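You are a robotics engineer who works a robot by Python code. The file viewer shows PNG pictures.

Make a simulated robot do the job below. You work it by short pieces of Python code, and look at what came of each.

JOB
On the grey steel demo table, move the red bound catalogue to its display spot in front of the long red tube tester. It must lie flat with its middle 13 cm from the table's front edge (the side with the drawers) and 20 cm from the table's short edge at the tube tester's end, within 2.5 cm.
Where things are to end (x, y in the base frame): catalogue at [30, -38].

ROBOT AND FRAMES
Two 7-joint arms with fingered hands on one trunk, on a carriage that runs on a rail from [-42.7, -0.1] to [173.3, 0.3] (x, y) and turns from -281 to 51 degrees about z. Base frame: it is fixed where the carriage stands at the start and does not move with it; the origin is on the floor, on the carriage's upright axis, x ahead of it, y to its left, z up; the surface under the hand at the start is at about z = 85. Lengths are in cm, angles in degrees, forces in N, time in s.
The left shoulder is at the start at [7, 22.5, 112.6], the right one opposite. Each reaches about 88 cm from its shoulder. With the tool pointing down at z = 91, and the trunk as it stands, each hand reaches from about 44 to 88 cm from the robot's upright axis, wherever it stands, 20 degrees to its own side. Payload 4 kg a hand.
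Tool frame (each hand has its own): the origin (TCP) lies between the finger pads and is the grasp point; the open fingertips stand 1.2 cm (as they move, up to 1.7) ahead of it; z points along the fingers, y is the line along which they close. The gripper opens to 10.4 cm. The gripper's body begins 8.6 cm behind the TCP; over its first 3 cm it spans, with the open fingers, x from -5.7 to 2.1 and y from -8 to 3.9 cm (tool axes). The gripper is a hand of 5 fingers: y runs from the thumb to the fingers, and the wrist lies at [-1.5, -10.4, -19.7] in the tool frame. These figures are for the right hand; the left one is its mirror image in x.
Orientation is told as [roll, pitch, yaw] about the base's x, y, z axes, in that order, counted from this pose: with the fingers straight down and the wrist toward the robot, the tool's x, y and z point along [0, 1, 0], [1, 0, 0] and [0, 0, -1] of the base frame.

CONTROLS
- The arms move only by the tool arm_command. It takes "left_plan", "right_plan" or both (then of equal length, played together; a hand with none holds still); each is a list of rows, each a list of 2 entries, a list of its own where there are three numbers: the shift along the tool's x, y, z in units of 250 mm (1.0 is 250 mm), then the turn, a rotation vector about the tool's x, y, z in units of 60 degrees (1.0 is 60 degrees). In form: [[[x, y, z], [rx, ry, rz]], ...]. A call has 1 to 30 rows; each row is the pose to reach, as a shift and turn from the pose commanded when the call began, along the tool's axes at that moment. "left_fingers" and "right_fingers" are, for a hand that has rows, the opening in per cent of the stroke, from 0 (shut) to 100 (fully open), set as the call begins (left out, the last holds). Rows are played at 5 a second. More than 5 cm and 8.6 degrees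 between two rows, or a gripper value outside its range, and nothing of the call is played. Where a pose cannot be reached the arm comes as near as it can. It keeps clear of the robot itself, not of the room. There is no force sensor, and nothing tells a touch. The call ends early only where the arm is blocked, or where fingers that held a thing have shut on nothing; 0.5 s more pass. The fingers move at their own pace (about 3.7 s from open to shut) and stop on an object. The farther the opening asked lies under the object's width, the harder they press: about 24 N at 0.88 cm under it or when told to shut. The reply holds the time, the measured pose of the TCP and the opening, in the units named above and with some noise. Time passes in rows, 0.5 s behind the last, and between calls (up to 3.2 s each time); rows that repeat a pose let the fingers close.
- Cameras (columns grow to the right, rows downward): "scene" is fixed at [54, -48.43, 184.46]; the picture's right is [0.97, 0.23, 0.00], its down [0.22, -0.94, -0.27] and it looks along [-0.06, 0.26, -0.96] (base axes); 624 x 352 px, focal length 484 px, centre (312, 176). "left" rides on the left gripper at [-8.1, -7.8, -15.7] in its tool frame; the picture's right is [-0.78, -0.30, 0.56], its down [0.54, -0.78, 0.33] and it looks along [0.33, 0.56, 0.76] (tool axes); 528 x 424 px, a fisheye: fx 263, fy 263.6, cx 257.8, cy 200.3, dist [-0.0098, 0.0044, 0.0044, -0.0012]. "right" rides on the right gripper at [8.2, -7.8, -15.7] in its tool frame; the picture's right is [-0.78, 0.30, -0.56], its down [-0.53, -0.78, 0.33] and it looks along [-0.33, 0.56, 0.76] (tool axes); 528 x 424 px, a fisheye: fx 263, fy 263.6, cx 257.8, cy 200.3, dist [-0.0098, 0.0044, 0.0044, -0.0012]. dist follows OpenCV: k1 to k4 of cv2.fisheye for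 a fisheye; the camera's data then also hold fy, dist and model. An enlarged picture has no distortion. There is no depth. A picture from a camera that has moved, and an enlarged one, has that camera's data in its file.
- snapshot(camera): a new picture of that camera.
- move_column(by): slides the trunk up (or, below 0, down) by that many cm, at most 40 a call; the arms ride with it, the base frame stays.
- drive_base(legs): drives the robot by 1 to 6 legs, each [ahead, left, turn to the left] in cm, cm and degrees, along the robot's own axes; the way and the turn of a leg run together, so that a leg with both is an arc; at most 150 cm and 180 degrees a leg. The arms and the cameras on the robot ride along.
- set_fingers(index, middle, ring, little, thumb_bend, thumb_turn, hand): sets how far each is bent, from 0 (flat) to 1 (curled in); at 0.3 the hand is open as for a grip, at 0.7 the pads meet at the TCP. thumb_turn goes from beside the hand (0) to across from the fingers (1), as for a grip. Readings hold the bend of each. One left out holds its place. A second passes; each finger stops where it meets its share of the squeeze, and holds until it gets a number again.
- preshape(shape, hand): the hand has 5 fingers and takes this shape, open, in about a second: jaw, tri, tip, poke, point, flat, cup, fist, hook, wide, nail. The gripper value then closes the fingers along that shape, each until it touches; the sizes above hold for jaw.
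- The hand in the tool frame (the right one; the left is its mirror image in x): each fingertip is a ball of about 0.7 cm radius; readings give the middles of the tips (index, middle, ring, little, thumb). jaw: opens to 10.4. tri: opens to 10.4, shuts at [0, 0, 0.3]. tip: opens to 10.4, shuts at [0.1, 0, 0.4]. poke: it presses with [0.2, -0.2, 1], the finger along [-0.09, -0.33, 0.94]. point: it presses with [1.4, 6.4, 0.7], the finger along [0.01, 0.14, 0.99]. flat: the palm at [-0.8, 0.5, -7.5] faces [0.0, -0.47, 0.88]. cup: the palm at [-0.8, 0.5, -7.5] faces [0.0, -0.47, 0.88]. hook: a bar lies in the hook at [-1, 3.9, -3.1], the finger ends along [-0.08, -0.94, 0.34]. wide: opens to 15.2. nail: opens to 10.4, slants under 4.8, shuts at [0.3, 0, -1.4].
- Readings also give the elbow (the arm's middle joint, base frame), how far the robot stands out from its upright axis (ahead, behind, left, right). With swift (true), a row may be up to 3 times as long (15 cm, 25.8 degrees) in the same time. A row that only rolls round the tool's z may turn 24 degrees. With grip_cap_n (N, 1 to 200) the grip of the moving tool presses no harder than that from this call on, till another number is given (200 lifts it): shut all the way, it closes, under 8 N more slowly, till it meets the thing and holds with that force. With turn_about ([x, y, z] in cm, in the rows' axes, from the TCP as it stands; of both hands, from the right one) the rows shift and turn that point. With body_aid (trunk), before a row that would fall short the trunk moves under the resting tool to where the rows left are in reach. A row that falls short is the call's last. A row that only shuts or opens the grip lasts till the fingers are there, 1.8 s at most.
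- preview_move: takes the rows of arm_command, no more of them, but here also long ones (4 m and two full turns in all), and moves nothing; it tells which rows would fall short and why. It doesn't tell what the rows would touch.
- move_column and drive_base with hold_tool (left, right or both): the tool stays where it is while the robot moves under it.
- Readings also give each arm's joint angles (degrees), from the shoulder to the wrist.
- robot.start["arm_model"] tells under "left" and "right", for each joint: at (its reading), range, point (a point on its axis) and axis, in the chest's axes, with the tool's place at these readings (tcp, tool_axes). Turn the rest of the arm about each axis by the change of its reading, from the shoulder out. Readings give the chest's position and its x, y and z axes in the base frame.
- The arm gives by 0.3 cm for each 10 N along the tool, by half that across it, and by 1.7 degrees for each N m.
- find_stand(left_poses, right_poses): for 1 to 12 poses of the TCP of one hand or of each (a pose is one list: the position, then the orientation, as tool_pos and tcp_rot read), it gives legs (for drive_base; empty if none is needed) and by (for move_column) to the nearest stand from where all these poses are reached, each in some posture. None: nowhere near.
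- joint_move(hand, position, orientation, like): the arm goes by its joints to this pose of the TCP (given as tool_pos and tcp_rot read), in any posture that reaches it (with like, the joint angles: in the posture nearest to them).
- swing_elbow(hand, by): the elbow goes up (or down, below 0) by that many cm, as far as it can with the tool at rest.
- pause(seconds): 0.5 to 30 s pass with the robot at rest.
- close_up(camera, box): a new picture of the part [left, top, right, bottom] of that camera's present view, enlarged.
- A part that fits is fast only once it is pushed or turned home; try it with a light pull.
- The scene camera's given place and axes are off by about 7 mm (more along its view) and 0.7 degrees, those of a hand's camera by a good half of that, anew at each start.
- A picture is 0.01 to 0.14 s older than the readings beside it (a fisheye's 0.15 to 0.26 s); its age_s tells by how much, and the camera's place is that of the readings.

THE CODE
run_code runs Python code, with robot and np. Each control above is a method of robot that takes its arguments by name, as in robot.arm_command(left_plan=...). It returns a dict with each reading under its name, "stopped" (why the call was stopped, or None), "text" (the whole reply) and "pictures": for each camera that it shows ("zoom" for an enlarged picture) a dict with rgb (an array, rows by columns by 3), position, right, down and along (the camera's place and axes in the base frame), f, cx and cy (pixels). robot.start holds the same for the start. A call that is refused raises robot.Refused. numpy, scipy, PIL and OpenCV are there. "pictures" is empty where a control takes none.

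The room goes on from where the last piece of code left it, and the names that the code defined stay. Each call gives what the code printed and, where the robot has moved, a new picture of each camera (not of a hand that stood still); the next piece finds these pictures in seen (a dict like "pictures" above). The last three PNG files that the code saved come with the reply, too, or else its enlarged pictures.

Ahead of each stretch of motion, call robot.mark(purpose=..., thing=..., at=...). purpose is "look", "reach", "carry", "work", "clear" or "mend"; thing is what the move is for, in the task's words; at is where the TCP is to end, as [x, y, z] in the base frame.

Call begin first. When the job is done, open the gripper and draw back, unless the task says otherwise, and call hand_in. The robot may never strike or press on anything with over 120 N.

Request:
begin()

```text
The code runs in /workdir/runs/start0.
t: 0.0
left_tool_pos: [55.67, -10.15, 121.23]
left_tcp_rot: [0.0, 0.0, 0.1]
left_finger_gap: 10.36
left_shape: jaw
left_bend: [0.3, 0.3, 0.3, 0.3, 0.3, 0.97]
left_fingertips: [[-0.57, 5.85, 0.27], [1.08, 5.92, 0.45], [2.86, 5.95, 0.07], [4.23, 5.7, -1.94], [0.02, -5.89, 0.17]]
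left_joint angles: [120.5, -1.0, -80.5, 67.8, -99.7, 96.4, -112.3]
left_elbow: [36.07, 19.71, 129.95]
right_tool_pos: [29.49, -45.51, 111.26]
right_tcp_rot: [0.0, 0.0, 0.0]
right_finger_gap: 10.38
right_shape: jaw
right_bend: [0.3, 0.3, 0.3, 0.3, 0.3, 0.97]
right_fingertips: [[0.55, 5.85, 0.31], [-1.17, 6.0, 0.41], [-2.82, 5.88, -0.04], [-4.3, 5.68, -1.95], [0.01, -5.87, 0.23]]
right_joint angles: [-14.0, 70.4, 75.2, 127.4, 93.8, -115.2, 20.3]
right_elbow: [5.15, -55.24, 103.27]
trunk travel left (down, up): [-62.1, 31.9]
robot x, y, heading: [-0.42, -0.14, 0.0]
stands out: [195.3, 64.7, 28.1, 61.6]
chest position: [-0.08, 0.01, 112.63]
chest axes: [[1.0, 0.0, 0.0], [0.0, 1.0, 0.0], [0.0, 0.0, 1.0]]
at 0 s; pictures: scene, right, left
```

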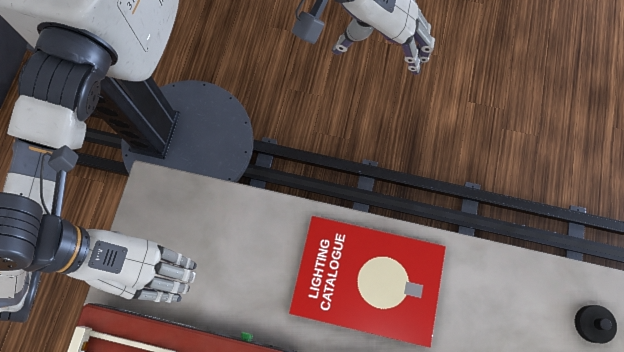

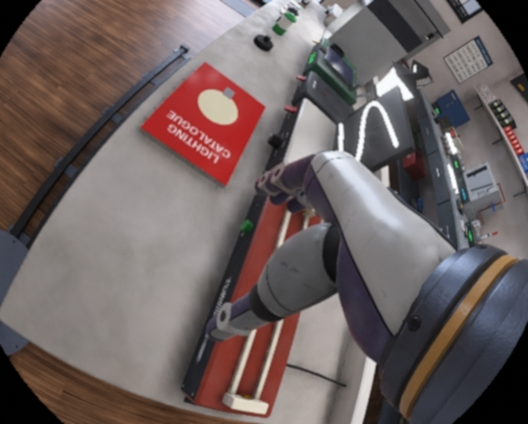

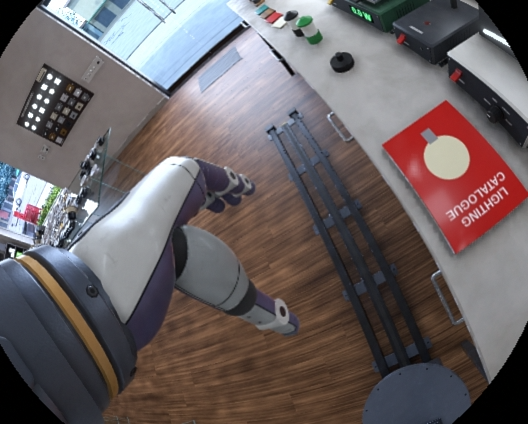

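```python
import cv2, json
from PIL import Image
S=robot.start
print(S.keys())
for k,p in S['pictures'].items():
    print(k,{a:(b if a!='rgb' else b.shape) for a,b in p.items()})
print(S['arm_model'])
for k,p in S['pictures'].items():
    im=Image.fromarray(p['rgb']); im=im.resize((im.width*2,im.height*2),Image.LANCZOS); im.save(f'{k}0.png')
```

```text
dict_keys(['stopped', 'text', 't', 'left_tool_pos', 'left_tcp_rot', 'left_finger_gap', 'left_shape', 'left_bend', 'left_fingertips', 'left_joint angles', 'left_elbow', 'right_tool_pos', 'right_tcp_rot', 'right_finger_gap', 'right_shape', 'right_bend', 'right_fingertips', 'right_joint angles', 'right_elbow', 'trunk travel left (down, up)', 'robot x, y, heading', 'stands out', 'chest position', 'chest axes', 'pictures', 'arm_model'])
scene {'position': array([ 54.  , -48.43, 184.46]), 'right': array([0.9735, 0.2288, 0.    ]), 'down': array([ 0.2203, -0.9373, -0.27  ]), 'along': array([-0.0618,  0.2629, -0.9629]), 'f': 483.6, 'cx': 312.0, 'cy': 176.0, 'age_s': 0.102, 'rgb': (352, 624, 3)}
right {'position': array([ 21.78, -37.43, 126.87]), 'right': array([ 0.2969, -0.7763,  0.5561]), 'down': array([-0.7767, -0.535 , -0.3322]), 'along': array([ 0.5554, -0.3333, -0.7619]), 'f': 263.0, 'cx': 257.8, 'cy': 200.3, 'fy': 263.6, 'dist': array([-0.0098,  0.0044,  0.0044, -0.0012]), 'model': 'fisheye', 'age_s': 0.192, 'rgb': (424, 528, 3)}
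left {'position': array([ 48.01, -18.39, 137.08]), 'right': array([-0.297 , -0.7759, -0.5565]), 'down': array([-0.7761,  0.5357, -0.3327]), 'along': array([ 0.5563,  0.3331, -0.7613]), 'f': 263.0, 'cx': 257.8, 'cy': 200.3, 'fy': 263.6, 'dist': array([-0.0098,  0.0044,  0.0044, -0.0012]), 'model': 'fisheye', 'age_s': 0.211, 'rgb': (424, 528, 3)}
{'left': {'at': [120.46, -0.95, -80.45, 67.83, -99.74, 96.45, -112.27], 'range': [[-66.0, 170.0], [-23.0, 147.0], [-147.0, 147.0], [2.0, 144.0], [-164.0, 164.0], [-115.0, 115.0], [-172.0, 172.0]], 'point': [[7.0, 15.5, 0.0], [7.0, 22.5, 0.0], [15.79, 22.33, 5.17], [36.1, 19.96, 17.5], [40.17, 11.26, 21.58], [45.27, -8.75, 28.45], [48.58, -8.74, 24.06]], 'axis': [[0.0, -1.0, 0.0], [-0.507, 0.0, 0.862], [-0.8618, 0.0167, -0.5069], [0.4976, -0.1659, -0.8514], [-0.2342, 0.9194, -0.316], [0.739, 0.3795, 0.5566], [-0.6014, -0.0008, 0.799]], 'slides': [False, False, False, False, False, False, False], 'tcp': [55.7, -10.23, 8.72], 'tool_axes': [[-0.001, 1.0, 0.0002], [1.0, 0.001, -0.0005], [-0.0005, 0.0002, -1.0]]}, 'right': {'at': [-14.04, 70.42, 75.21, 127.39, 93.78, -115.17, 20.34], 'range': [[-66.0, 170.0], [-23.0, 147.0], [-147.0, 147.0], [2.0, 144.0], [-164.0, 164.0], [-115.0, 115.0], [-172.0, 172.0]], 'point': [[7.0, -15.5, 0.0], [7.0, -22.5, 0.0], [6.17, -32.11, -3.32], [5.17, -55.18, -9.41], [9.93, -53.85, -0.22], [19.11, -47.0, 18.28], [22.42, -47.0, 13.89]], 'axis': [[0.0, -1.0, 0.0], [-0.9701, 0.0, 0.2427], [-0.0813, -0.9422, -0.3252], [-0.8796, -0.0856, 0.4679], [0.4217, 0.3147, 0.8504], [0.2776, -0.9376, 0.2093], [0.6019, -0.0001, -0.7986]], 'slides': [False, False, False, False, False, False, False], 'tcp': [29.55, -45.51, -1.44], 'tool_axes': [[0.0, 1.0, -0.0001], [1.0, 0.0, 0.0001], [0.0001, -0.0001, -1.0]]}}
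at 0 s; pictures: scene0.png, right0.png, left0.png
```

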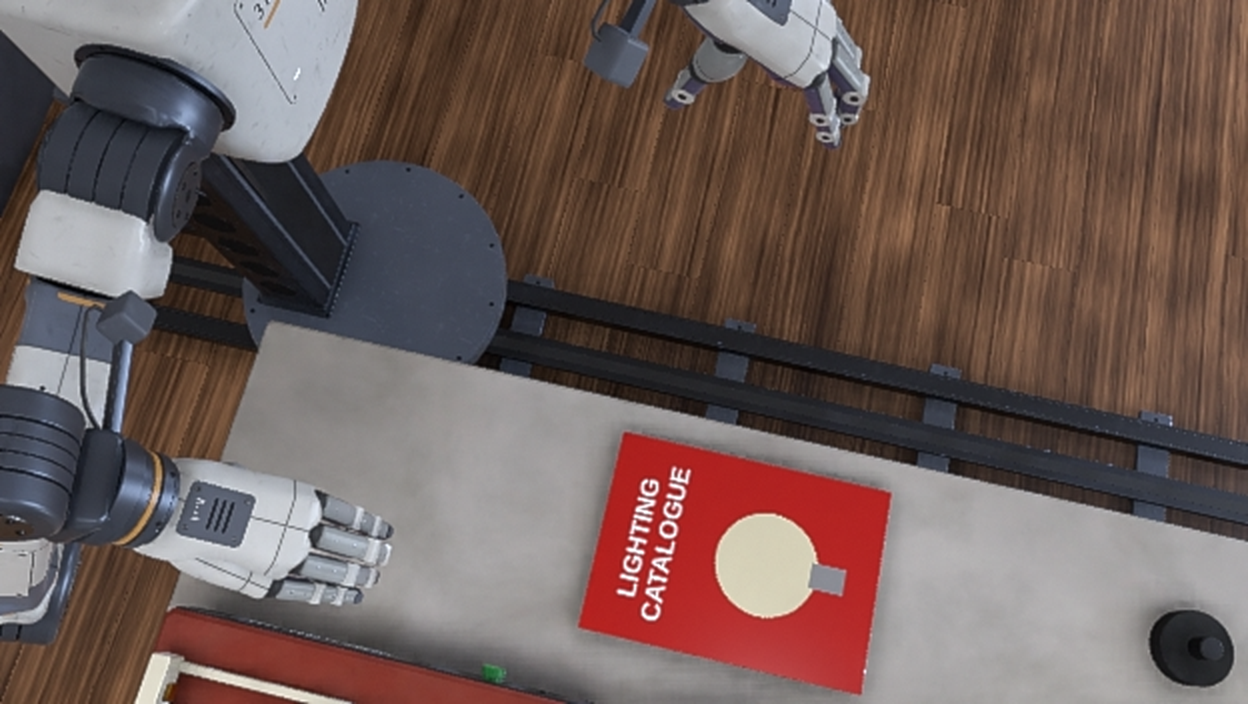

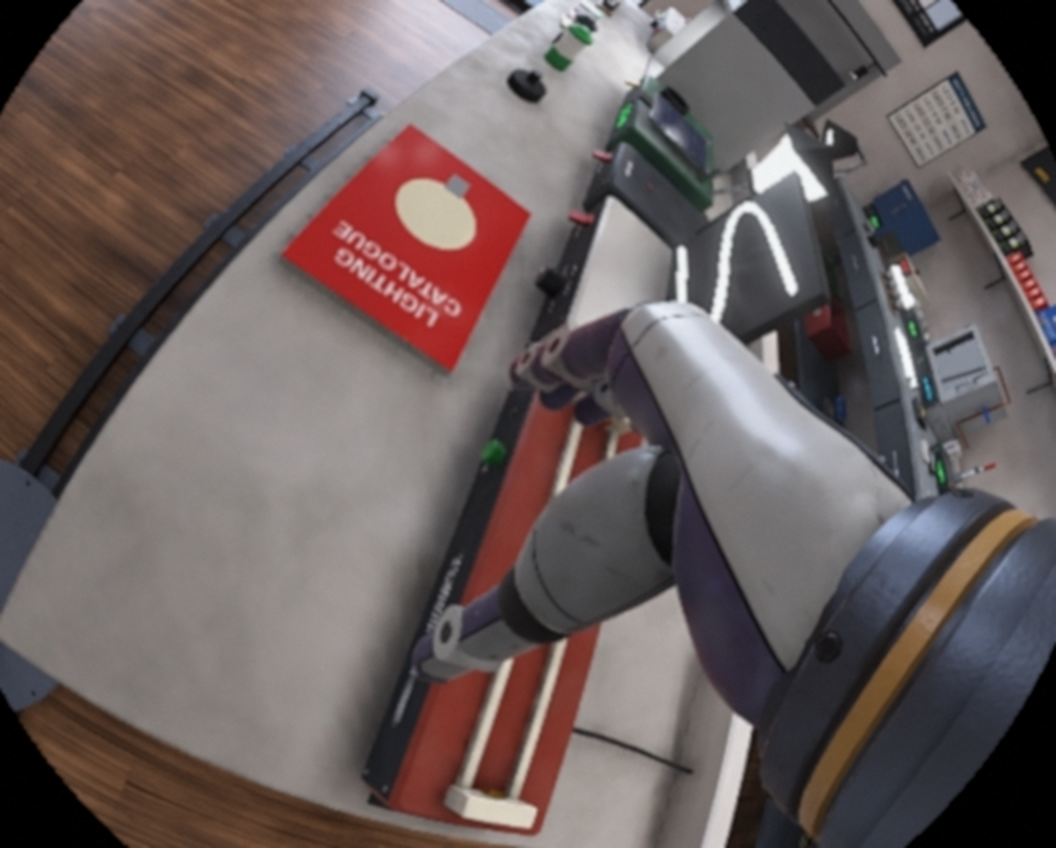

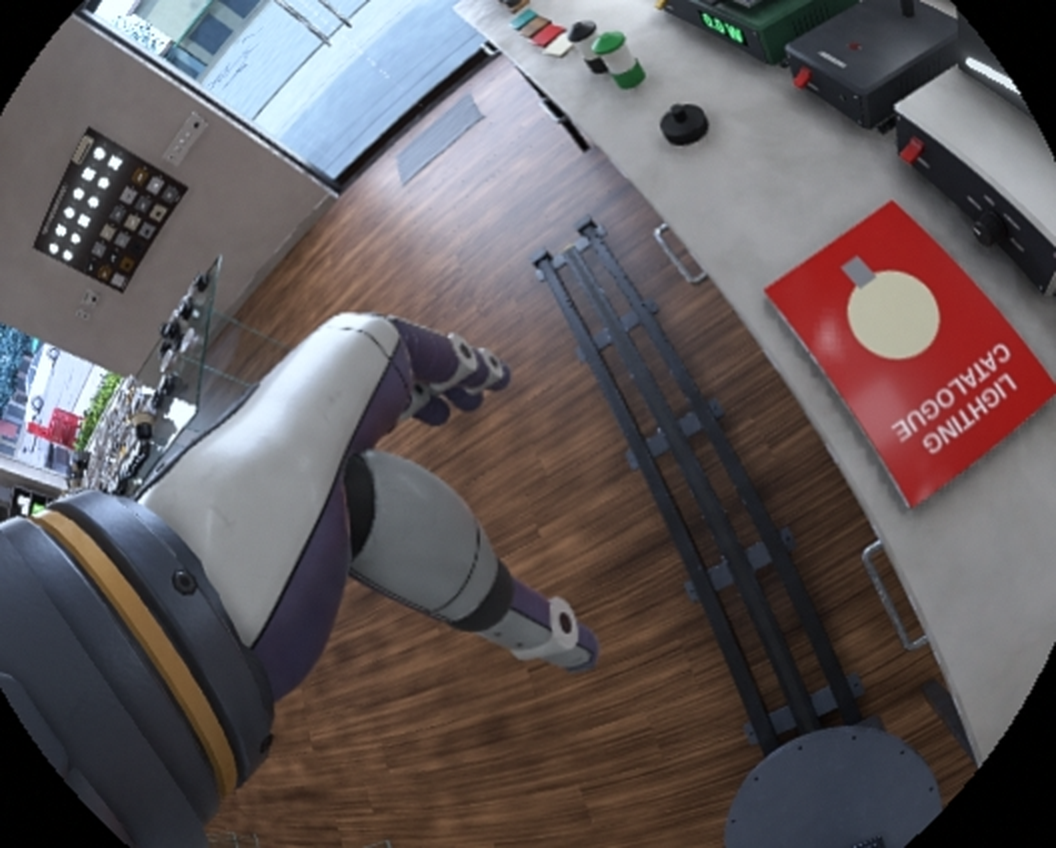

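```python
def ray(p,u,v):
    if p.get('model')=='fisheye':
        K=np.array([[p['f'],0,p['cx']],[0,p['fy'],p['cy']],[0,0,1.]])
        xy=cv2.fisheye.undistortPoints(np.array([[[u,v]]],float),K,np.array(p['dist'],float))[0,0]
    else:
        xy=np.array([(u-p['cx'])/p['f'],(v-p['cy'])/p.get('fy',p['f'])])
    d=xy[0]*np.array(p['right'])+xy[1]*np.array(p['down'])+np.array(p['along'])
    return np.array(p['position'],float),d/np.linalg.norm(d)
def onz(p,u,v,z):
    o,d=ray(p,u,v); return o+d*(z-o[2])/d[2]
def proj(p,X):
    X=np.array(X,float)-p['position']; c=np.array([X@p['right'],X@p['down'],X@p['along']])
    if p.get('model')=='fisheye':
        r=np.hypot(c[0],c[1]); th=np.arctan2(r,c[2]); k=p['dist']
        td=th*(1+k[0]*th**2+k[1]*th**4+k[2]*th**6+k[3]*th**8)
        return np.array([p['cx']+p['f']*td*c[0]/r,p['cy']+p['fy']*td*c[1]/r])
    return np.array([p['cx']+p['f']*c[0]/c[2],p['cy']+p.get('fy',p['f'])*c[1]/c[2]])
def tri(obs):
    A=np.zeros((3,3));b=np.zeros(3);rs=[]
    for p,u,v in obs:
        o,d=ray(p,u,v);M=np.eye(3)-np.outer(d,d);A+=M;b+=M@o;rs.append((o,M))
    X=np.linalg.solve(A,b); return X,[round(float(np.linalg.norm(M@(X-o))),2) for o,M in rs]
np.set_printoptions(precision=2,suppress=True)
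P=S['pictures'];sc,ri,le=P['scene'],P['right'],P['left']
C={'near-front':[(sc,625/2,432/2),(ri,284/2,255/2),(le,912/2,503/2)],
'far-front':[(sc,891/2,492/2),(ri,411/2,125/2),(le,765/2,290/2)],
'far-back':[(sc,862/2,694/2),(ri,531/2,213/2),(le,892/2,200/2)],
'near-back':[(sc,579/2,626/2),(ri,451/2,370/2)],
'table corner':[(sc,271/2,321/2),(ri,0,638/2),(le,978/2,768/2)]}
for k,o in C.items(): print(k,tri(o))
z1=robot.close_up(camera='scene',box=[270,195,470,352])['pictures']['zoom']
z2=robot.close_up(camera='right',box=[125,50,285,200])['pictures']['zoom']
z3=robot.close_up(camera='left',box=[368,90,528,270])['pictures']['zoom']
for z in (z1,z2,z3): print({a:(b if a!='rgb' else b.shape) for a,b in z.items()})
```

```text
near-front (array([ 50.33, -28.97,  85.74]), [1.04, 0.67, 0.65])
far-front (array([ 77.91, -28.88,  85.88]), [0.89, 0.59, 0.54])
far-back (array([ 78.28, -48.7 ,  85.68]), [0.97, 0.8, 0.3])
near-back (array([ 50.06, -48.78,  85.8 ]), [0.96, 0.96])
table corner (array([ 11.01, -24.53,  75.17]), [5.12, 4.04, 8.9])
{'position': array([ 54.  , -48.43, 184.46]), 'right': array([0.97, 0.23, 0.  ]), 'down': array([ 0.22, -0.94, -0.27]), 'along': array([-0.06,  0.26, -0.96]), 'f': 1084.2, 'cx': 182.0, 'cy': -42.6, 'age_s': 0.102, 'rgb': (352, 624, 3)}
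{'position': array([ 21.78, -37.43, 126.87]), 'right': array([ 0.3 , -0.78,  0.56]), 'down': array([-0.78, -0.54, -0.33]), 'along': array([ 0.56, -0.33, -0.76]), 'f': 701.6, 'cx': 445.6, 'cy': 515.8, 'age_s': 0.192, 'rgb': (528, 528, 3)}
{'position': array([ 48.01, -18.39, 137.08]), 'right': array([-0.3 , -0.78, -0.56]), 'down': array([-0.78,  0.54, -0.33]), 'along': array([ 0.56,  0.33, -0.76]), 'f': 373.3, 'cx': -167.2, 'cy': 321.9, 'age_s': 0.211, 'rgb': (528, 528, 3)}
at 0 s; pictures: 002_zoom.png, 003_zoom.png, 004_zoom.png
```

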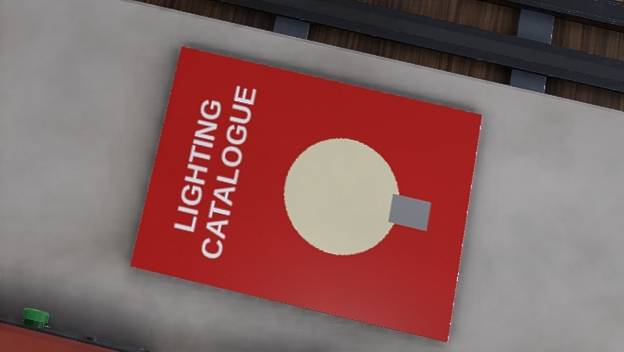

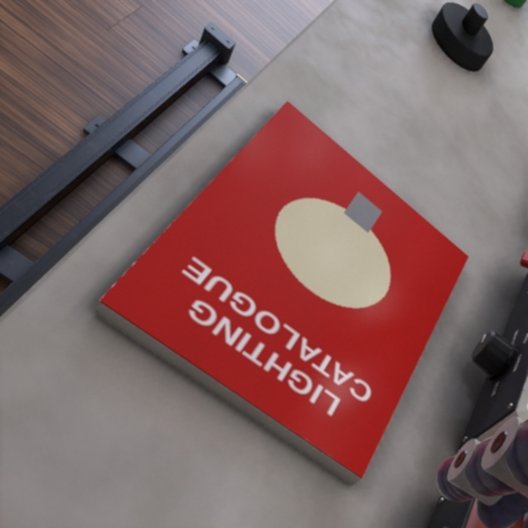

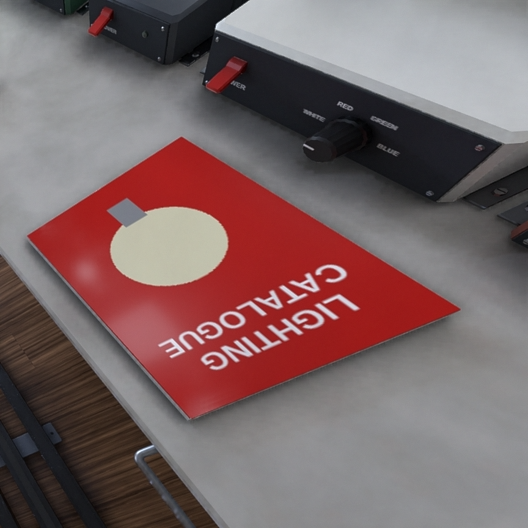

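```python
z4=robot.close_up(camera='right',box=[125,105,185,165])['pictures']['zoom']
z5=robot.close_up(camera='right',box=[190,150,280,240])['pictures']['zoom']
z6=robot.close_up(camera='scene',box=[60,140,340,352])['pictures']['zoom']
for n,z in (('a',z4),('b',z5),('c',z6)):
    im=Image.fromarray(z['rgb']); im.resize((im.width*2,im.height*2),Image.LANCZOS).save(n+'.png')
```

```text
at 0 s; pictures: a.png, b.png, c.png
```

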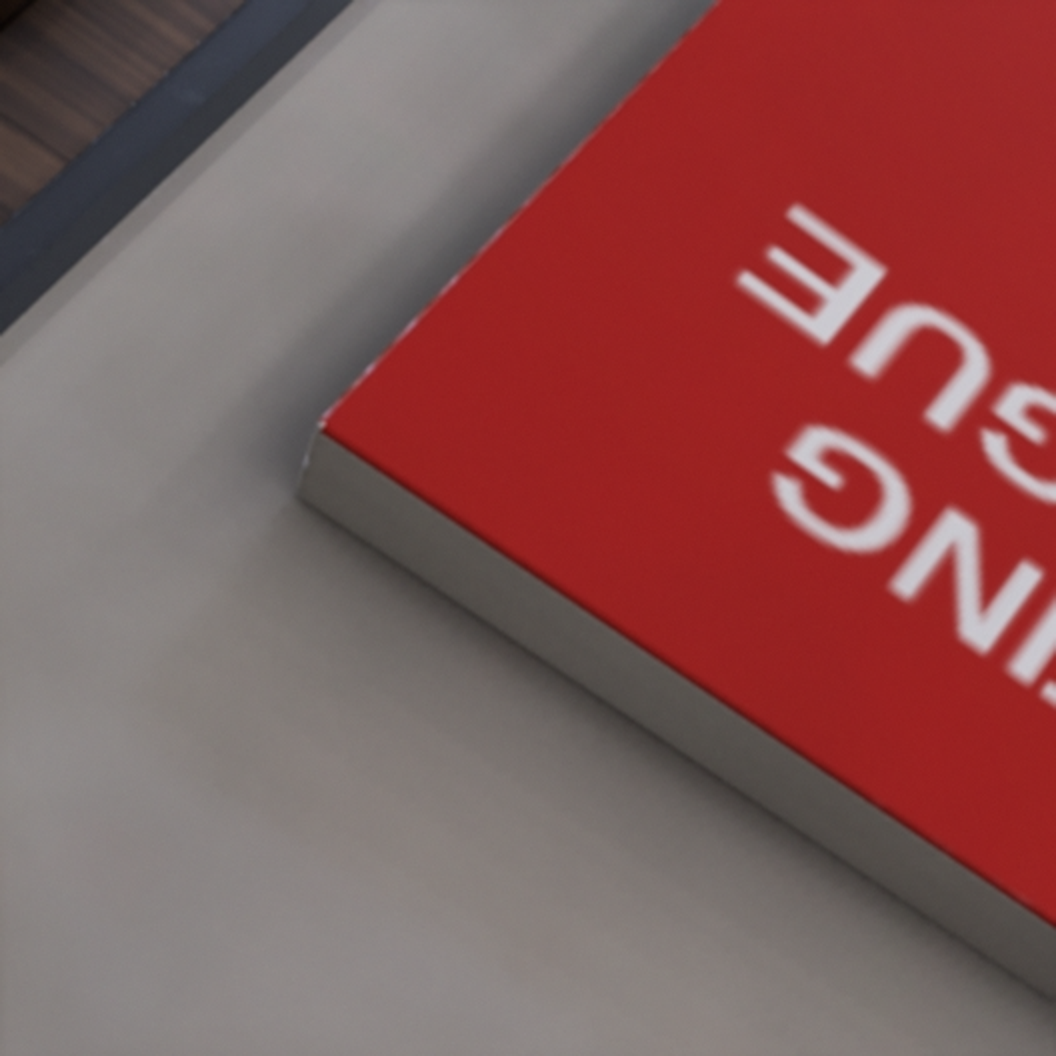

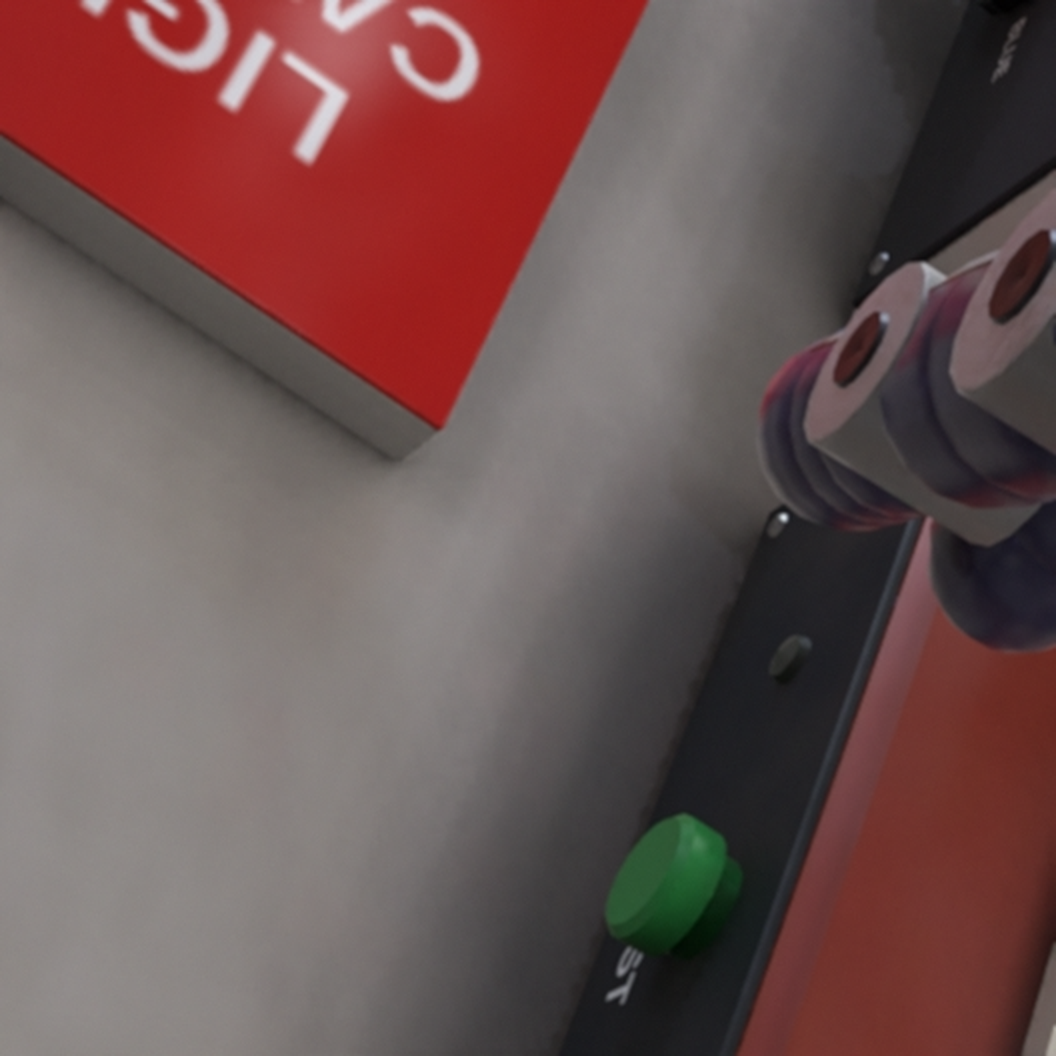

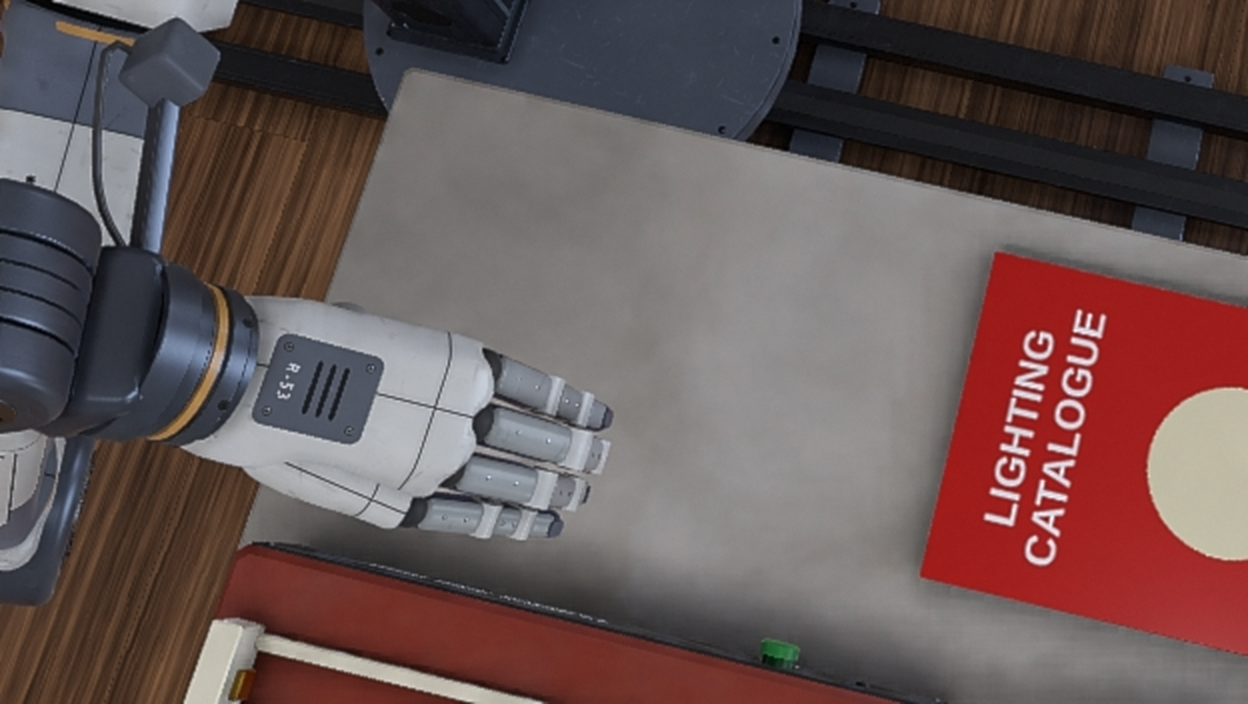

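```python
from scipy.optimize import least_squares
from scipy.spatial.transform import Rotation as Rot
def redmask(p):
    a=p['rgb'].astype(float); return (a[...,0]-0.5*(a[...,1]+a[...,2]))
def fit_edge(p,a,b,w=4,lo=0.08,hi=0.92,img=None):
    from scipy.ndimage import map_coordinates,gaussian_filter
    im=gaussian_filter(redmask(p) if img is None else img,0.7)
    a=np.array(a,float);b=np.array(b,float);d=(b-a)/np.linalg.norm(b-a);n=np.array([-d[1],d[0]])
    pts=[];s=np.arange(-w,w+.01,.25)
    for t in np.linspace(lo,hi,40):
        c=a+t*(b-a);q=c+s[:,None]*n
        v=map_coordinates(im,[q[:,1],q[:,0]],order=1,mode='nearest');g=np.abs(np.gradient(v))**2
        pts.append(c+n*(g@s)/g.sum())
    pts=np.array(pts,np.float32)
    vx,vy,x0,y0=cv2.fitLine(pts,cv2.DIST_HUBER,0.5,0.01,0.01).ravel()
    return np.array([-vy,vx,vy*x0-vx*y0])
def quad(p,c,w=4):
    L=[fit_edge(p,c[i],c[(i+1)%4],w) for i in range(4)];out=[]
    for i in range(4):
        x=np.cross(L[i-1],L[i]);out.append(x[:2]/x[2])
    return np.array(out)+0.5
q1=quad(z1,[(182,46),(482,114),(448,342),(130,266)])
q2=quad(z2,[(98,302),(288,101),(468,258),(360,478)])
q3=quad(z3,[(189,420),(26,236),(183,137),(461,310)])
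print(q1,q2,q3)
for i in range(4):
    print(tri([(z1,*q1[i]),(z2,*q2[i]),(z3,*q3[i])]),tri([(z2,*q2[i]),(z3,*q3[i])]))
for z in (85.5,86,86.5,87):
  for n,p,q in (('s',z1,q1),('r',z2,q2),('l',z3,q3)):
    X=np.array([onz(p,*c,z) for c in q]); print(z,n,X.mean(0),np.linalg.norm(X-np.roll(X,-1,0),axis=1))
# thickness
for p,t,b in ((z4,(322/2,427/2),(297/2,498/2)),(z5,(441/2,429/2),(396/2,461/2))):
    T=onz(p,*t,86.5);hs=np.arange(0.5,4,.02);e=[np.linalg.norm(proj(p,T-[0,0,h])-b) for h in hs];print(T,hs[np.argmin(e)],min(e))
for n,(u,v) in dict(corner=(406,67),fe=(1248,256),se=(240,540)).items(): print(n,onz(z6,u/2,v/2,85))
print('button',tri([(z6,781/2,644/2),(z5,645/2,875/2)]))
print('tester base',onz(z5,560/2,1050/2,85.5),onz(z5,765/2,515/2,85.5),onz(ri,364/2,778/2,85.5))
print('front edge r',onz(z4,0,335/2,85),onz(z4,352/2,0,85),'l',onz(z3,0,250,85),onz(z3,215,527,85))
print('short edge r',onz(ri,60/2,685/2,85),onz(ri,330/2,812/2,85))
```

```text
[[181.78  46.16]
 [482.25 114.86]
 [447.76 342.61]
 [130.24 266.23]] [[ 98.84 300.59]
 [287.47 100.81]
 [468.72 256.61]
 [362.03 478.35]] [[190.38 419.24]
 [ 26.77 235.9 ]
 [181.48 136.5 ]
 [461.43 309.43]]
(array([ 50.11, -28.74,  85.67]), [1.14, 0.74, 0.56]) (array([ 50.44, -28.21,  85.73]), [0.28, 0.28])
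(array([ 77.99, -28.76,  85.91]), [1.02, 0.69, 0.52]) (array([ 78.31, -28.28,  85.91]), [0.32, 0.32])
(array([ 78.31, -48.86,  85.57]), [1.0, 0.72, 0.37]) (array([ 78.32, -48.3 ,  85.88]), [0.25, 0.25])
(array([ 50.25, -49.01,  85.28]), [1.04, 0.77, 0.32]) (array([ 50.43, -48.38,  85.71]), [0.18, 0.18])
85.5 s [ 63.69 -39.75  85.5 ] [28.1  20.09 28.17 20.13]
85.5 r [ 64.49 -38.08  85.5 ] [28.14 20.21 28.12 20.33]
85.5 l [ 64.65 -38.65  85.5 ] [28.17 20.15 28.2  20.21]
86 s [ 63.64 -39.79  86.  ] [27.95 19.99 28.03 20.03]
86 r [ 63.97 -38.08  86.  ] [27.8  19.97 27.78 20.08]
86 l [ 64.49 -38.46  86.  ] [27.9  19.96 27.93 20.01]
86.5 s [ 63.6  -39.83  86.5 ] [27.81 19.89 27.89 19.92]
86.5 r [ 63.46 -38.07  86.5 ] [27.46 19.73 27.44 19.84]
86.5 l [ 64.33 -38.26  86.5 ] [27.62 19.76 27.65 19.81]
87 s [ 63.55 -39.88  87.  ] [27.67 19.78 27.75 19.82]
87 r [ 62.94 -38.06  87.  ] [27.12 19.48 27.1  19.59]
87 l [ 64.17 -38.06  87.  ] [27.35 19.57 27.38 19.62]
[ 49.75 -28.21  86.5 ] 1.580000000000001 1.1169100831436434
[ 49.77 -47.97  86.5 ] 1.580000000000001 1.63399675605494
corner [  9.52 -26.59  85.  ]
fe [ 65.07 -26.32  85.  ]
se [  9.5  -57.11  85.  ]
button (array([ 43.39, -54.43,  88.19]), [0.86, 0.86])
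tester base [ 41.68 -54.49  85.5 ] [ 52.91 -54.36  85.5 ] [ 13.36 -54.91  85.5 ]
front edge r [ 49.25 -24.66  85.  ] [ 56.77 -24.66  85.  ] l [ 79.53 -24.86  85.  ] [ 42.02 -24.13  85.  ]
short edge r [  9.62 -30.94  85.  ] [  9.41 -53.46  85.  ]
at 0 s; pictures: none, as the robot has not moved
```

```python
R0=np.array([[0,1,0],[1,0,0],[0,0,-1.]]).T
def Rm(rpy): return Rot.from_euler('xyz',rpy,degrees=True).as_matrix()@R0
cmd={'p':np.array([29.5,-45.5,111.23]),'R':Rm([0,0,0])}
def rows_for(poses):
    out=[]
    for p,R in poses:
        out.append([(cmd['R'].T@(np.array(p)-cmd['p'])/25).tolist(),(Rot.from_matrix(cmd['R'].T@R).as_rotvec(degrees=True)/60).tolist()])
    return out
def go(poses,**kw):
    r=robot.arm_command(right_plan=rows_for(poses),**kw)
    cmd['p']=np.array(poses[-1][0],float);cmd['R']=poses[-1][1]
    print('stopped:',r['stopped'])
    for k in ('t','right_tool_pos','right_tcp_rot','right_bend','right_fingertips','right_joint angles','right_elbow','chest position'): print(k,r[k])
    return r
Rw=Rm([6,4.5,0])
tips=np.array(S['right_fingertips']);print((Rw@tips.T).T)
print('tester holder',tri([(z6,215/2,620/2),(ri,447/2,805/2)]),tri([(z6,240/2,550/2),(ri,388/2,806/2)]))
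pv=robot.preview_move(right_plan=rows_for([([55,-39,104],Rm([3,2,0])),([74.5,-37.2,91],Rw),([74.5,-37.2,86.2],Rw),([55,-37,86.2],Rw),([38.8,-36.9,86.2],Rw),([40,-37,102],Rw)]))
print(pv)
```

```text
[[ 5.81  0.58 -0.71]
 [ 5.94 -1.12 -1.  ]
 [ 5.84 -2.81 -0.72]
 [ 5.78 -4.48  1.04]
 [-5.87  0.03  0.23]]
tester holder (array([ 13.05, -60.61,  90.33]), [0.99, 0.99]) (array([ 11.43, -57.15,  87.48]), [0.62, 0.62])
{'stopped': None, 'text': 'right hand would fall short: row 2, 3 (row 2: joint 1, 2 at its end (1 is at the shoulder); short by 1.3 cm and 0.0 degrees; another posture of the arm reaches the last pose; with body_aid the robot looks for a place from which the rows are in reach)\nright fingertips at the last pose, as now bent (base frame): [[45.8, -36.4, 101.2], [45.9, -38.1, 100.9], [45.9, -39.8, 101.1], [45.9, -41.5, 102.9], [34.2, -37.0, 102.2]]', 'right hand would fall short': 'row 2, 3 (row 2: joint 1, 2 at its end (1 is at the shoulder); short by 1.3 cm and 0.0 degrees; another posture of the arm reaches the last pose; with body_aid the robot looks for a place from which the rows are in reach)', 'right fingertips at the last pose, as now bent (base frame)': [[45.8, -36.4, 101.2], [45.9, -38.1, 100.9], [45.9, -39.8, 101.1], [45.9, -41.5, 102.9], [34.2, -37.0, 102.2]], 'pictures': {}}
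at 0 s; pictures: scene
```

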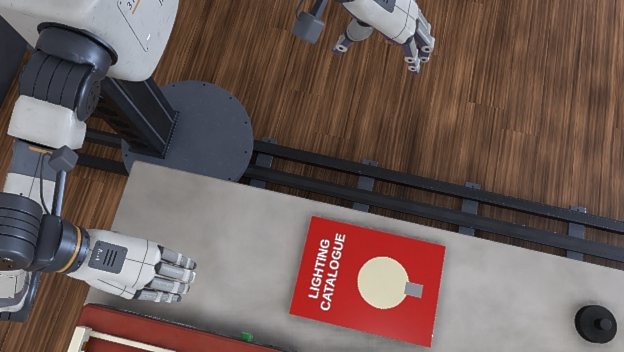

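```python
M=S['arm_model']['right'];chest=np.array([-0.05,0,112.65])
def fk(q,chest=chest):
    R=np.eye(3);t=np.zeros(3);pts=[]
    for i in range(7):
        a=np.array(M['axis'][i]);a=a/np.linalg.norm(a);p=np.array(M['point'][i]);pts.append(R@p+t+chest)
        Ri=Rot.from_rotvec(a*np.radians(q[i]-M['at'][i])).as_matrix()
        t=t+R@(p-Ri@p);R=R@Ri
    return R@np.array(M['tcp'])+t+chest,R@np.array(M['tool_axes']).T,np.array(pts)
lo,hi=np.array(M['range']).T
def ik(p,R,q0,chest=chest,w=1e-3):
    def f(q):
        a,b,_=fk(q,chest);return np.r_[a-p,Rot.from_matrix(b@R.T).as_rotvec(degrees=True)*.5,w*(q-q0)]
    s=least_squares(f,np.clip(q0,lo+.01,hi-.01),bounds=(lo,hi),max_nfev=60);return s.x,np.linalg.norm(s.fun[:6])
rng=np.random.default_rng(0)
for p in ([74.5,-37.2,86.2],[55,-37,86.2],[38.8,-36.9,86.2]):
    sol=[]
    for i in range(25):
        q,e=ik(np.array(p),Rw,rng.uniform(lo,hi))
        if e<.05: sol.append(np.r_[fk(q)[2][3],q])
    sol=np.array(sol);print(p);print(sol[np.argsort(sol[:,2])].round(0))
```

```text
[74.5, -37.2, 86.2]
[[  36.  -32.   98.   59.   16.    7.   49. -164.   79.  167.]
 [  36.  -33.   98.   59.   18.    1.   49. -159.   78.  169.]
 [  35.  -35.   98.   59.   22.   -8.   49.   29.  -77.   -7.]
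 [  35.  -35.   98.   59.   23.  -10.   49.   31.  -76.   -6.]
 [  35.  -37.   99.   60.   26.  -16.   49.   36.  -75.   -3.]
 [  34.  -38.  100.   61.   29.  -24.   49.   42.  -73.   -1.]
 [  34.  -40.  101.   64.   33.  -37.   49.   53.  -69.    3.]
 [  34.  -40.  102.   65.   33.  -38.   49.   53.  -68.    3.]
 [  34.  -42.  105.   72.   39.  -62.   49. -110.   61. -172.]
 [  34.  -42.  105.   72.   39.  -62.   49. -110.   61. -172.]
 [  34.  -42.  105.   72.   39.  -62.   49. -110.   61. -172.]
 [  41.  -21.  107.   80.   -6.   81.   49.  129.   69.  135.]
 [  34.  -43.  110.   83.   41.  -89.   49.  -91.   51. -170.]
 [  34.  -43.  114.   94.   39. -115.   49.  -71.   43. -172.]
 [  41.  -22.  115.   96.   -3.  119.   49.  -84.  -54.  -52.]
 [  40.  -26.  119.  104.    4.  145.   49.   69.   42.  130.]
 [  40.  -26.  120.  105.    5.  147.   49.   67.   41.  130.]
 [  40.  -26.  120.  105.    5.  147.   49.   67.   41.  130.]
 [  40.  -26.  120.  105.    5.  147.   49. -113.  -41.  -50.]]
[55, -37, 86.2]
[[  25.  -30.   85.   30.   11.   23.  105. -164.  108.  165.]
 [  17.  -55.  108.   64.   74.  -70.  105.   69.  -57.   36.]
 [  18.  -55.  112.   90.   74. -101.  105.   72.  -50.   39.]
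 [  18.  -55.  113.   94.   74. -106.  105.   73.  -48.   40.]
 [  39.  -11.  116.   98.  -23.  110.  105.  122.   74.   92.]
 [  19.  -54.  117.  -66.  109.   50.  105.   76.  -42.   43.]
 [  20.  -54.  119.  122.   68. -141.  105. -102.   37. -136.]
 [  20.  -53.  120.  125.   66. -146.  105.   79.  -35.   45.]
 [  38.  -16.  126.  115.  -13.  132.  105.  -69.  -56.  -98.]
 [  38.  -17.  127.  117.  -12.  134.  105.  -70.  -54.  -99.]
 [  24.  -47.  129.  -42.  133.    6.  105.   89.  -14.   50.]
 [  25.  -45.  130.  -41.  138.    1.  105.  -86.    8. -130.]
 [  35.  -23.  131.  126.   -0.  147.  105.  103.   39.   75.]
 [  35.  -23.  131.  126.   -0.  147.  105.  103.   39.   75.]
 [  35.  -23.  131.  126.   -0.  147.  105.  103.   39.   75.]
 [  27.  -42.  132.  -42.  145.   -4.  105.  137.   -1.   12.]
 [  27.  -42.  132.  -42.  145.   -5.  105.  -23.    1.  172.]
 [  27.  -42.  132.  -42.  145.   -5.  105.  -23.    1.  172.]
 [  27.  -42.  132.  -42.  145.   -5.  105.  -23.    1.  172.]
 [  27.  -41.  132.  -42.  147.   -6.  105.   46.    1.  104.]]
[38.8, -36.9, 86.2]
[[  12.  -34.   81.    5.   18.   33.  133.   37. -115.   -5.]
 [  12.  -34.   81.    5.   18.   33.  133.   37. -115.   -5.]
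 [   5.  -45.   87.   -9.   40.   27.  133.   52.  -96.   15.]
 [   3.  -48.   90.  -14.   47.   27.  133.   55.  -90.   20.]
 [   2.  -50.   93.  -18.   52.   27.  133.   57.  -84.   23.]
 [   2.  -51.   94.  -20.   54.   27.  133.   58.  -82.   25.]
 [   2.  -55.  106.  -49.   73.   42.  133.   63.  -61.   37.]
 [   2.  -56.  112.   96.  101. -109.  133. -117.   52. -137.]
 [   3.  -56.  112.   89.  101. -103.  133. -117.   51. -137.]
 [   3.  -56.  113.   84.  100.  -99.  133.   63.  -50.   44.]
 [   3.  -56.  113.   84.  100.  -98.  133.   63.  -50.   44.]
 [  39.  -11.  115.   96.  -23.  109.  133.  126.   92.   68.]
 [   4.  -56.  116.   51.  101.  -69.  133. -117.   44. -132.]
 [   5.  -56.  120.   24.  105.  -46.  133.   62.  -38.   53.]
 [  38.  -15.  124.  113.  -15.  123.  133.  120.   76.   58.]
 [  15.  -48.  134.  -17.  134.  -27.  133.    8.  -13.  125.]
 [  21.  -42.  137.  -26.  147.  -28.  133.  137.   19.    3.]]
at 0 s; pictures: none, as the robot has not moved
```

```python
def pvw(poses):
    t=robot.preview_move(right_plan=rows_for(poses))['text'];print(t.split('\nright fingertips')[0])
tail=[([74.5,-37.2,91],Rw),([74.5,-37.2,86.2],Rw),([55,-37,86.2],Rw),([38.8,-36.9,86.2],Rw),([40,-37,102],Rw)]
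pvw(tail)
pvw([([45,-39,96],Rm([3,2,0]))]+tail)
pvw([([40,-42,94],Rm([0,0,0])),([60,-38,92],Rm([0,0,0]))]+tail)
pvw([([50,-45,100],Rm([0,-10,0])),([65,-40,95],Rm([0,-5,0]))]+tail)
pvw([([50,-42,100],Rm([6,-20,0])),([65,-39,95],Rm([6,-10,0]))]+tail)
print(robot.find_stand(right_poses=[[74.5,-37.2,86.2,6,4.5,0],[55,-37.2,86.2,6,4.5,0],[38.8,-37,86.2,6,4.5,0]])['text'])
```

```text
right hand would fall short: row 1, 2 (row 1: joint 1, 2 at its end (1 is at the shoulder); short by 1.3 cm and 0.0 degrees; another posture of the arm reaches the last pose; with body_aid the robot looks for a place from which the rows are in reach)
right hand would fall short: row 2, 3 (row 2: joint 1, 2 at its end (1 is at the shoulder); short by 1.3 cm and 0.0 degrees; another posture of the arm reaches the last pose; with body_aid the robot looks for a place from which the rows are in reach)
right hand would fall short: row 3, 4 (row 3: joint 1, 2 at its end (1 is at the shoulder); short by 1.3 cm and 1.0 degrees; another posture of the arm reaches the last pose; with body_aid the robot looks for a place from which the rows are in reach)
right hand would fall short: row 3, 4 (row 3: joint 1, 2 at its end (1 is at the shoulder); short by 1.1 cm and 1.0 degrees; another posture of the arm reaches the last pose; with body_aid the robot looks for a place from which the rows are in reach)
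right hand would fall short: row 3, 4 (row 3: joint 1, 2 at its end (1 is at the shoulder); short by 1.0 cm and 1.0 degrees; another posture of the arm reaches the last pose; with body_aid the robot looks for a place from which the rows are in reach)
legs: [[7.31, 0.01, 0.0]]
by: 0.0
at 0 s; pictures: scene
```

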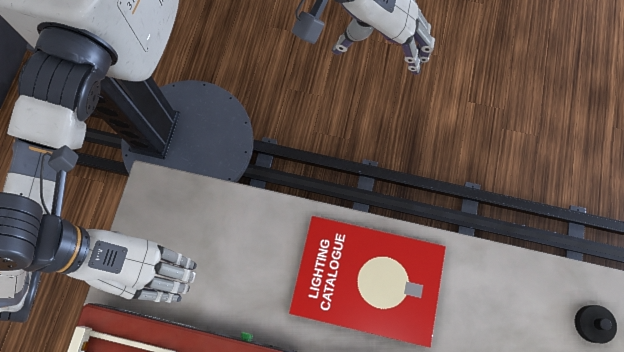

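```python
q0=np.array(S['right_joint angles'])
ph=np.array([74.3,-37.2,93.])
for like in ([72,39,-62,70,-61,8],[65,33,-38,53,-68,3],[83,41,-89,89,-51,10]):
    q1,e=ik(ph,Rw,np.array(like,float));print(q1,e)
    for s in np.linspace(0,1,9):
        p,R,pts=fk(q0+s*(q1-q0));print('  ',p.round(0),Rot.from_matrix(R@R0.T).as_euler('xyz',degrees=True).round(0),'elbow',pts[3].round(0),'cam',(p+R@[8.2,-7.8,-15.7]).round(0))
d=np.array([8,0,0])
pvw([(np.array(p)-d,R) for p,R in tail])
```

```text
Traceback (most recent call last):
  File "code8", line 5, in <module>
    q1,e=ik(ph,Rw,np.array(like,float));print(q1,e)
         ~~^^^^^^^^^^^^^^^^^^^^^^^^^^^^
  File "code6", line 14, in ik
    s=least_squares(f,np.clip(q0,lo+.01,hi-.01),bounds=(lo,hi),max_nfev=60);return s.x,np.linalg.norm(s.fun[:6])
                      ~~~~~~~^^^^^^^^^^^^^^^^^^
ValueError: operands could not be broadcast together with shapes (6,) (7,) (7,)
at 0 s; pictures: none, as the robot has not moved
```

```python
for like in ([72,39,-62,49,70,-61,8],[65,33,-38,49,53,-68,3],[83,41,-89,49,89,-51,10]):
    qh,e=ik(ph,Rw,np.array(like,float));print(qh,e)
    for s in np.linspace(0,1,9):
        p,R,pts=fk(q0+s*(qh-q0));print('  ',p.round(0),Rot.from_matrix(R@R0.T).as_euler('xyz',degrees=True).round(0),'elbow',pts[3].round(0),'cam',(p+R@[8.2,-7.8,-15.7]).round(0))
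for dx in (4,8,12):
    pvw([(np.array(p)-[dx,0,0],R) for p,R in tail])
```

```text
[ 78.34  39.76 -61.22  51.21  70.33 -67.54   9.4 ] 2.108187990146056e-05
   [ 29. -46. 111.] [-0. -0.  0.] elbow [  5. -55. 103.] cam [ 22. -37. 127.]
   [ 35. -47. 109.] [12. -1.  0.] elbow [  7. -54. 101.] cam [ 27. -42. 126.]
   [ 41. -47. 106.] [22. -0.  0.] elbow [ 11. -53.  99.] cam [ 33. -45. 124.]
   [ 47. -45. 103.] [29.  1.  1.] elbow [ 15. -52.  98.] cam [ 40. -46. 121.]
   [ 54. -42. 100.] [33.  3.  2.] elbow [ 19. -51.  97.] cam [ 47. -44. 118.]
   [ 60. -39.  96.] [32.  5.  3.] elbow [ 23. -49.  98.] cam [ 54. -41. 115.]
   [ 65. -36.  94.] [27.  6.  3.] elbow [ 27. -47. 101.] cam [ 60. -37. 112.]
   [ 70. -35.  92.] [18.  7.  2.] elbow [ 31. -45. 104.] cam [ 64. -33. 111.]
   [ 74. -37.  93.] [6. 4. 0.] elbow [ 34. -43. 108.] cam [ 68. -31. 110.]
[ 70.24  34.22 -37.78  51.21  53.45 -75.51   4.91] 2.298514785846471e-05
   [ 29. -46. 111.] [-0. -0.  0.] elbow [  5. -55. 103.] cam [ 22. -37. 127.]
   [ 34. -48. 109.] [11. -2. -3.] elbow [  7. -54. 100.] cam [ 26. -42. 126.]
   [ 40. -49. 107.] [20. -2. -5.] elbow [ 10. -53.  98.] cam [ 32. -46. 124.]
   [ 46. -49. 103.] [27. -1. -5.] elbow [ 14. -52.  96.] cam [ 38. -48. 121.]
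   [ 53. -48.  99.] [30.  1. -5.] elbow [ 18. -50.  96.] cam [ 45. -48. 117.]
   [ 59. -45.  96.] [30.  3. -3.] elbow [ 23. -48.  96.] cam [ 52. -45. 114.]
   [ 65. -41.  94.] [26.  5. -2.] elbow [ 27. -46.  98.] cam [ 59. -40. 112.]
   [ 70. -38.  92.] [17.  5. -0.] elbow [ 31. -43. 101.] cam [ 64. -35. 110.]
   [ 74. -37.  93.] [6. 4. 0.] elbow [ 35. -41. 104.] cam [ 68. -31. 110.]
[ 89.9   42.13 -88.49  51.21  88.88 -58.11  11.33] 2.4843687990428004e-05
   [ 29. -46. 111.] [-0. -0.  0.] elbow [  5. -55. 103.] cam [ 22. -37. 127.]
   [ 35. -45. 109.] [14.  0.  3.] elbow [  8. -54. 101.] cam [ 27. -41. 126.]
   [ 42. -43. 106.] [25.  1.  6.] elbow [ 12. -53.  99.] cam [ 34. -43. 124.]
   [ 48. -40. 103.] [33.  2.  9.] elbow [ 16. -52.  98.] cam [ 42. -43. 121.]
   [ 55. -36.  99.] [37.  4. 11.] elbow [ 20. -51.  99.] cam [ 49. -40. 117.]
   [ 60. -32.  96.] [36.  7. 11.] elbow [ 25. -49. 101.] cam [ 55. -36. 114.]
   [ 65. -30.  93.] [30.  9. 10.] elbow [ 29. -47. 104.] cam [ 60. -32. 112.]
   [ 70. -32.  91.] [20.  8.  6.] elbow [ 32. -46. 108.] cam [ 65. -30. 110.]
   [ 74. -37.  93.] [6. 4. 0.] elbow [ 34. -44. 113.] cam [ 68. -31. 110.]
every row is in reach
right hand would fall short: row 5 (row 5: joint 4 at its end (1 is at the shoulder); short by 15.9 cm and 0.0 degrees; another posture of the arm reaches the last pose; with body_aid the robot looks for a place from which the rows are in reach)
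right hand would fall short: row 4, 5 (row 4: joint 4 at its end (1 is at the shoulder); short by 4.1 cm and 0.0 degrees; the last pose is in reach with the trunk moved by -5.0 cm; with body_aid the robot looks for a place from which the rows are in reach)
at 0 s; pictures: scene
```

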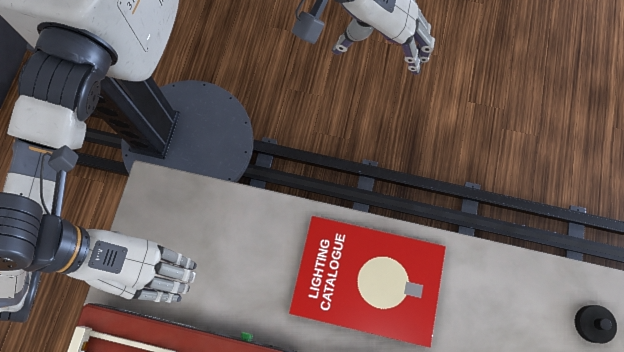

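```python
from scipy.spatial.transform import Slerp
def curve(ctrl,Ra,Rb,n):
    ctrl=np.array(ctrl,float);ts=np.linspace(0,1,400)
    def bz(t):
        c=ctrl.copy()
        while len(c)>1: c=c[:-1]*(1-t)+c[1:]*t
        return c[0]
    pts=np.array([bz(t) for t in ts]);L=np.r_[0,np.cumsum(np.linalg.norm(np.diff(pts,axis=0),axis=1))];L/=L[-1]
    sl=Slerp([0,1],Rot.from_matrix([Ra,Rb]));out=[]
    for i in range(1,n+1):
        u=i/n;s=min(1,0.3*u+0.7*(3*u*u-2*u**3))
        out.append((np.array([np.interp(s,L,pts[:,k]) for k in range(3)]),sl(s).as_matrix()))
    return out
for dx in (5,6,7):
    d=np.array([dx,0,0])
    path=curve([cmd['p']+d,[66,-38,106],[74.3,-37.2,91]],cmd['R'],Rw,15)+[([75.3,-37.2,86.],Rw),([55,-37,86.],Rw),([38,-36.9,86.],Rw),([40,-36.9,89.],Rw),([46,-34,102],Rw)]
    pvw([(np.array(p)-d,R) for p,R in path])
```

```text
right hand would fall short: row 20 (row 20: joint 2, 5 at its end (1 is at the shoulder); short by 9.9 cm and 0.0 degrees; another posture of the arm reaches the last pose; with body_aid the robot looks for a place from which the rows are in reach)
right hand would fall short: row 20 (row 20: joint 2, 5 at its end (1 is at the shoulder); short by 9.9 cm and 0.0 degrees; another posture of the arm reaches the last pose; with body_aid the robot looks for a place from which the rows are in reach)
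every row is in reach
at 0 s; pictures: scene
```

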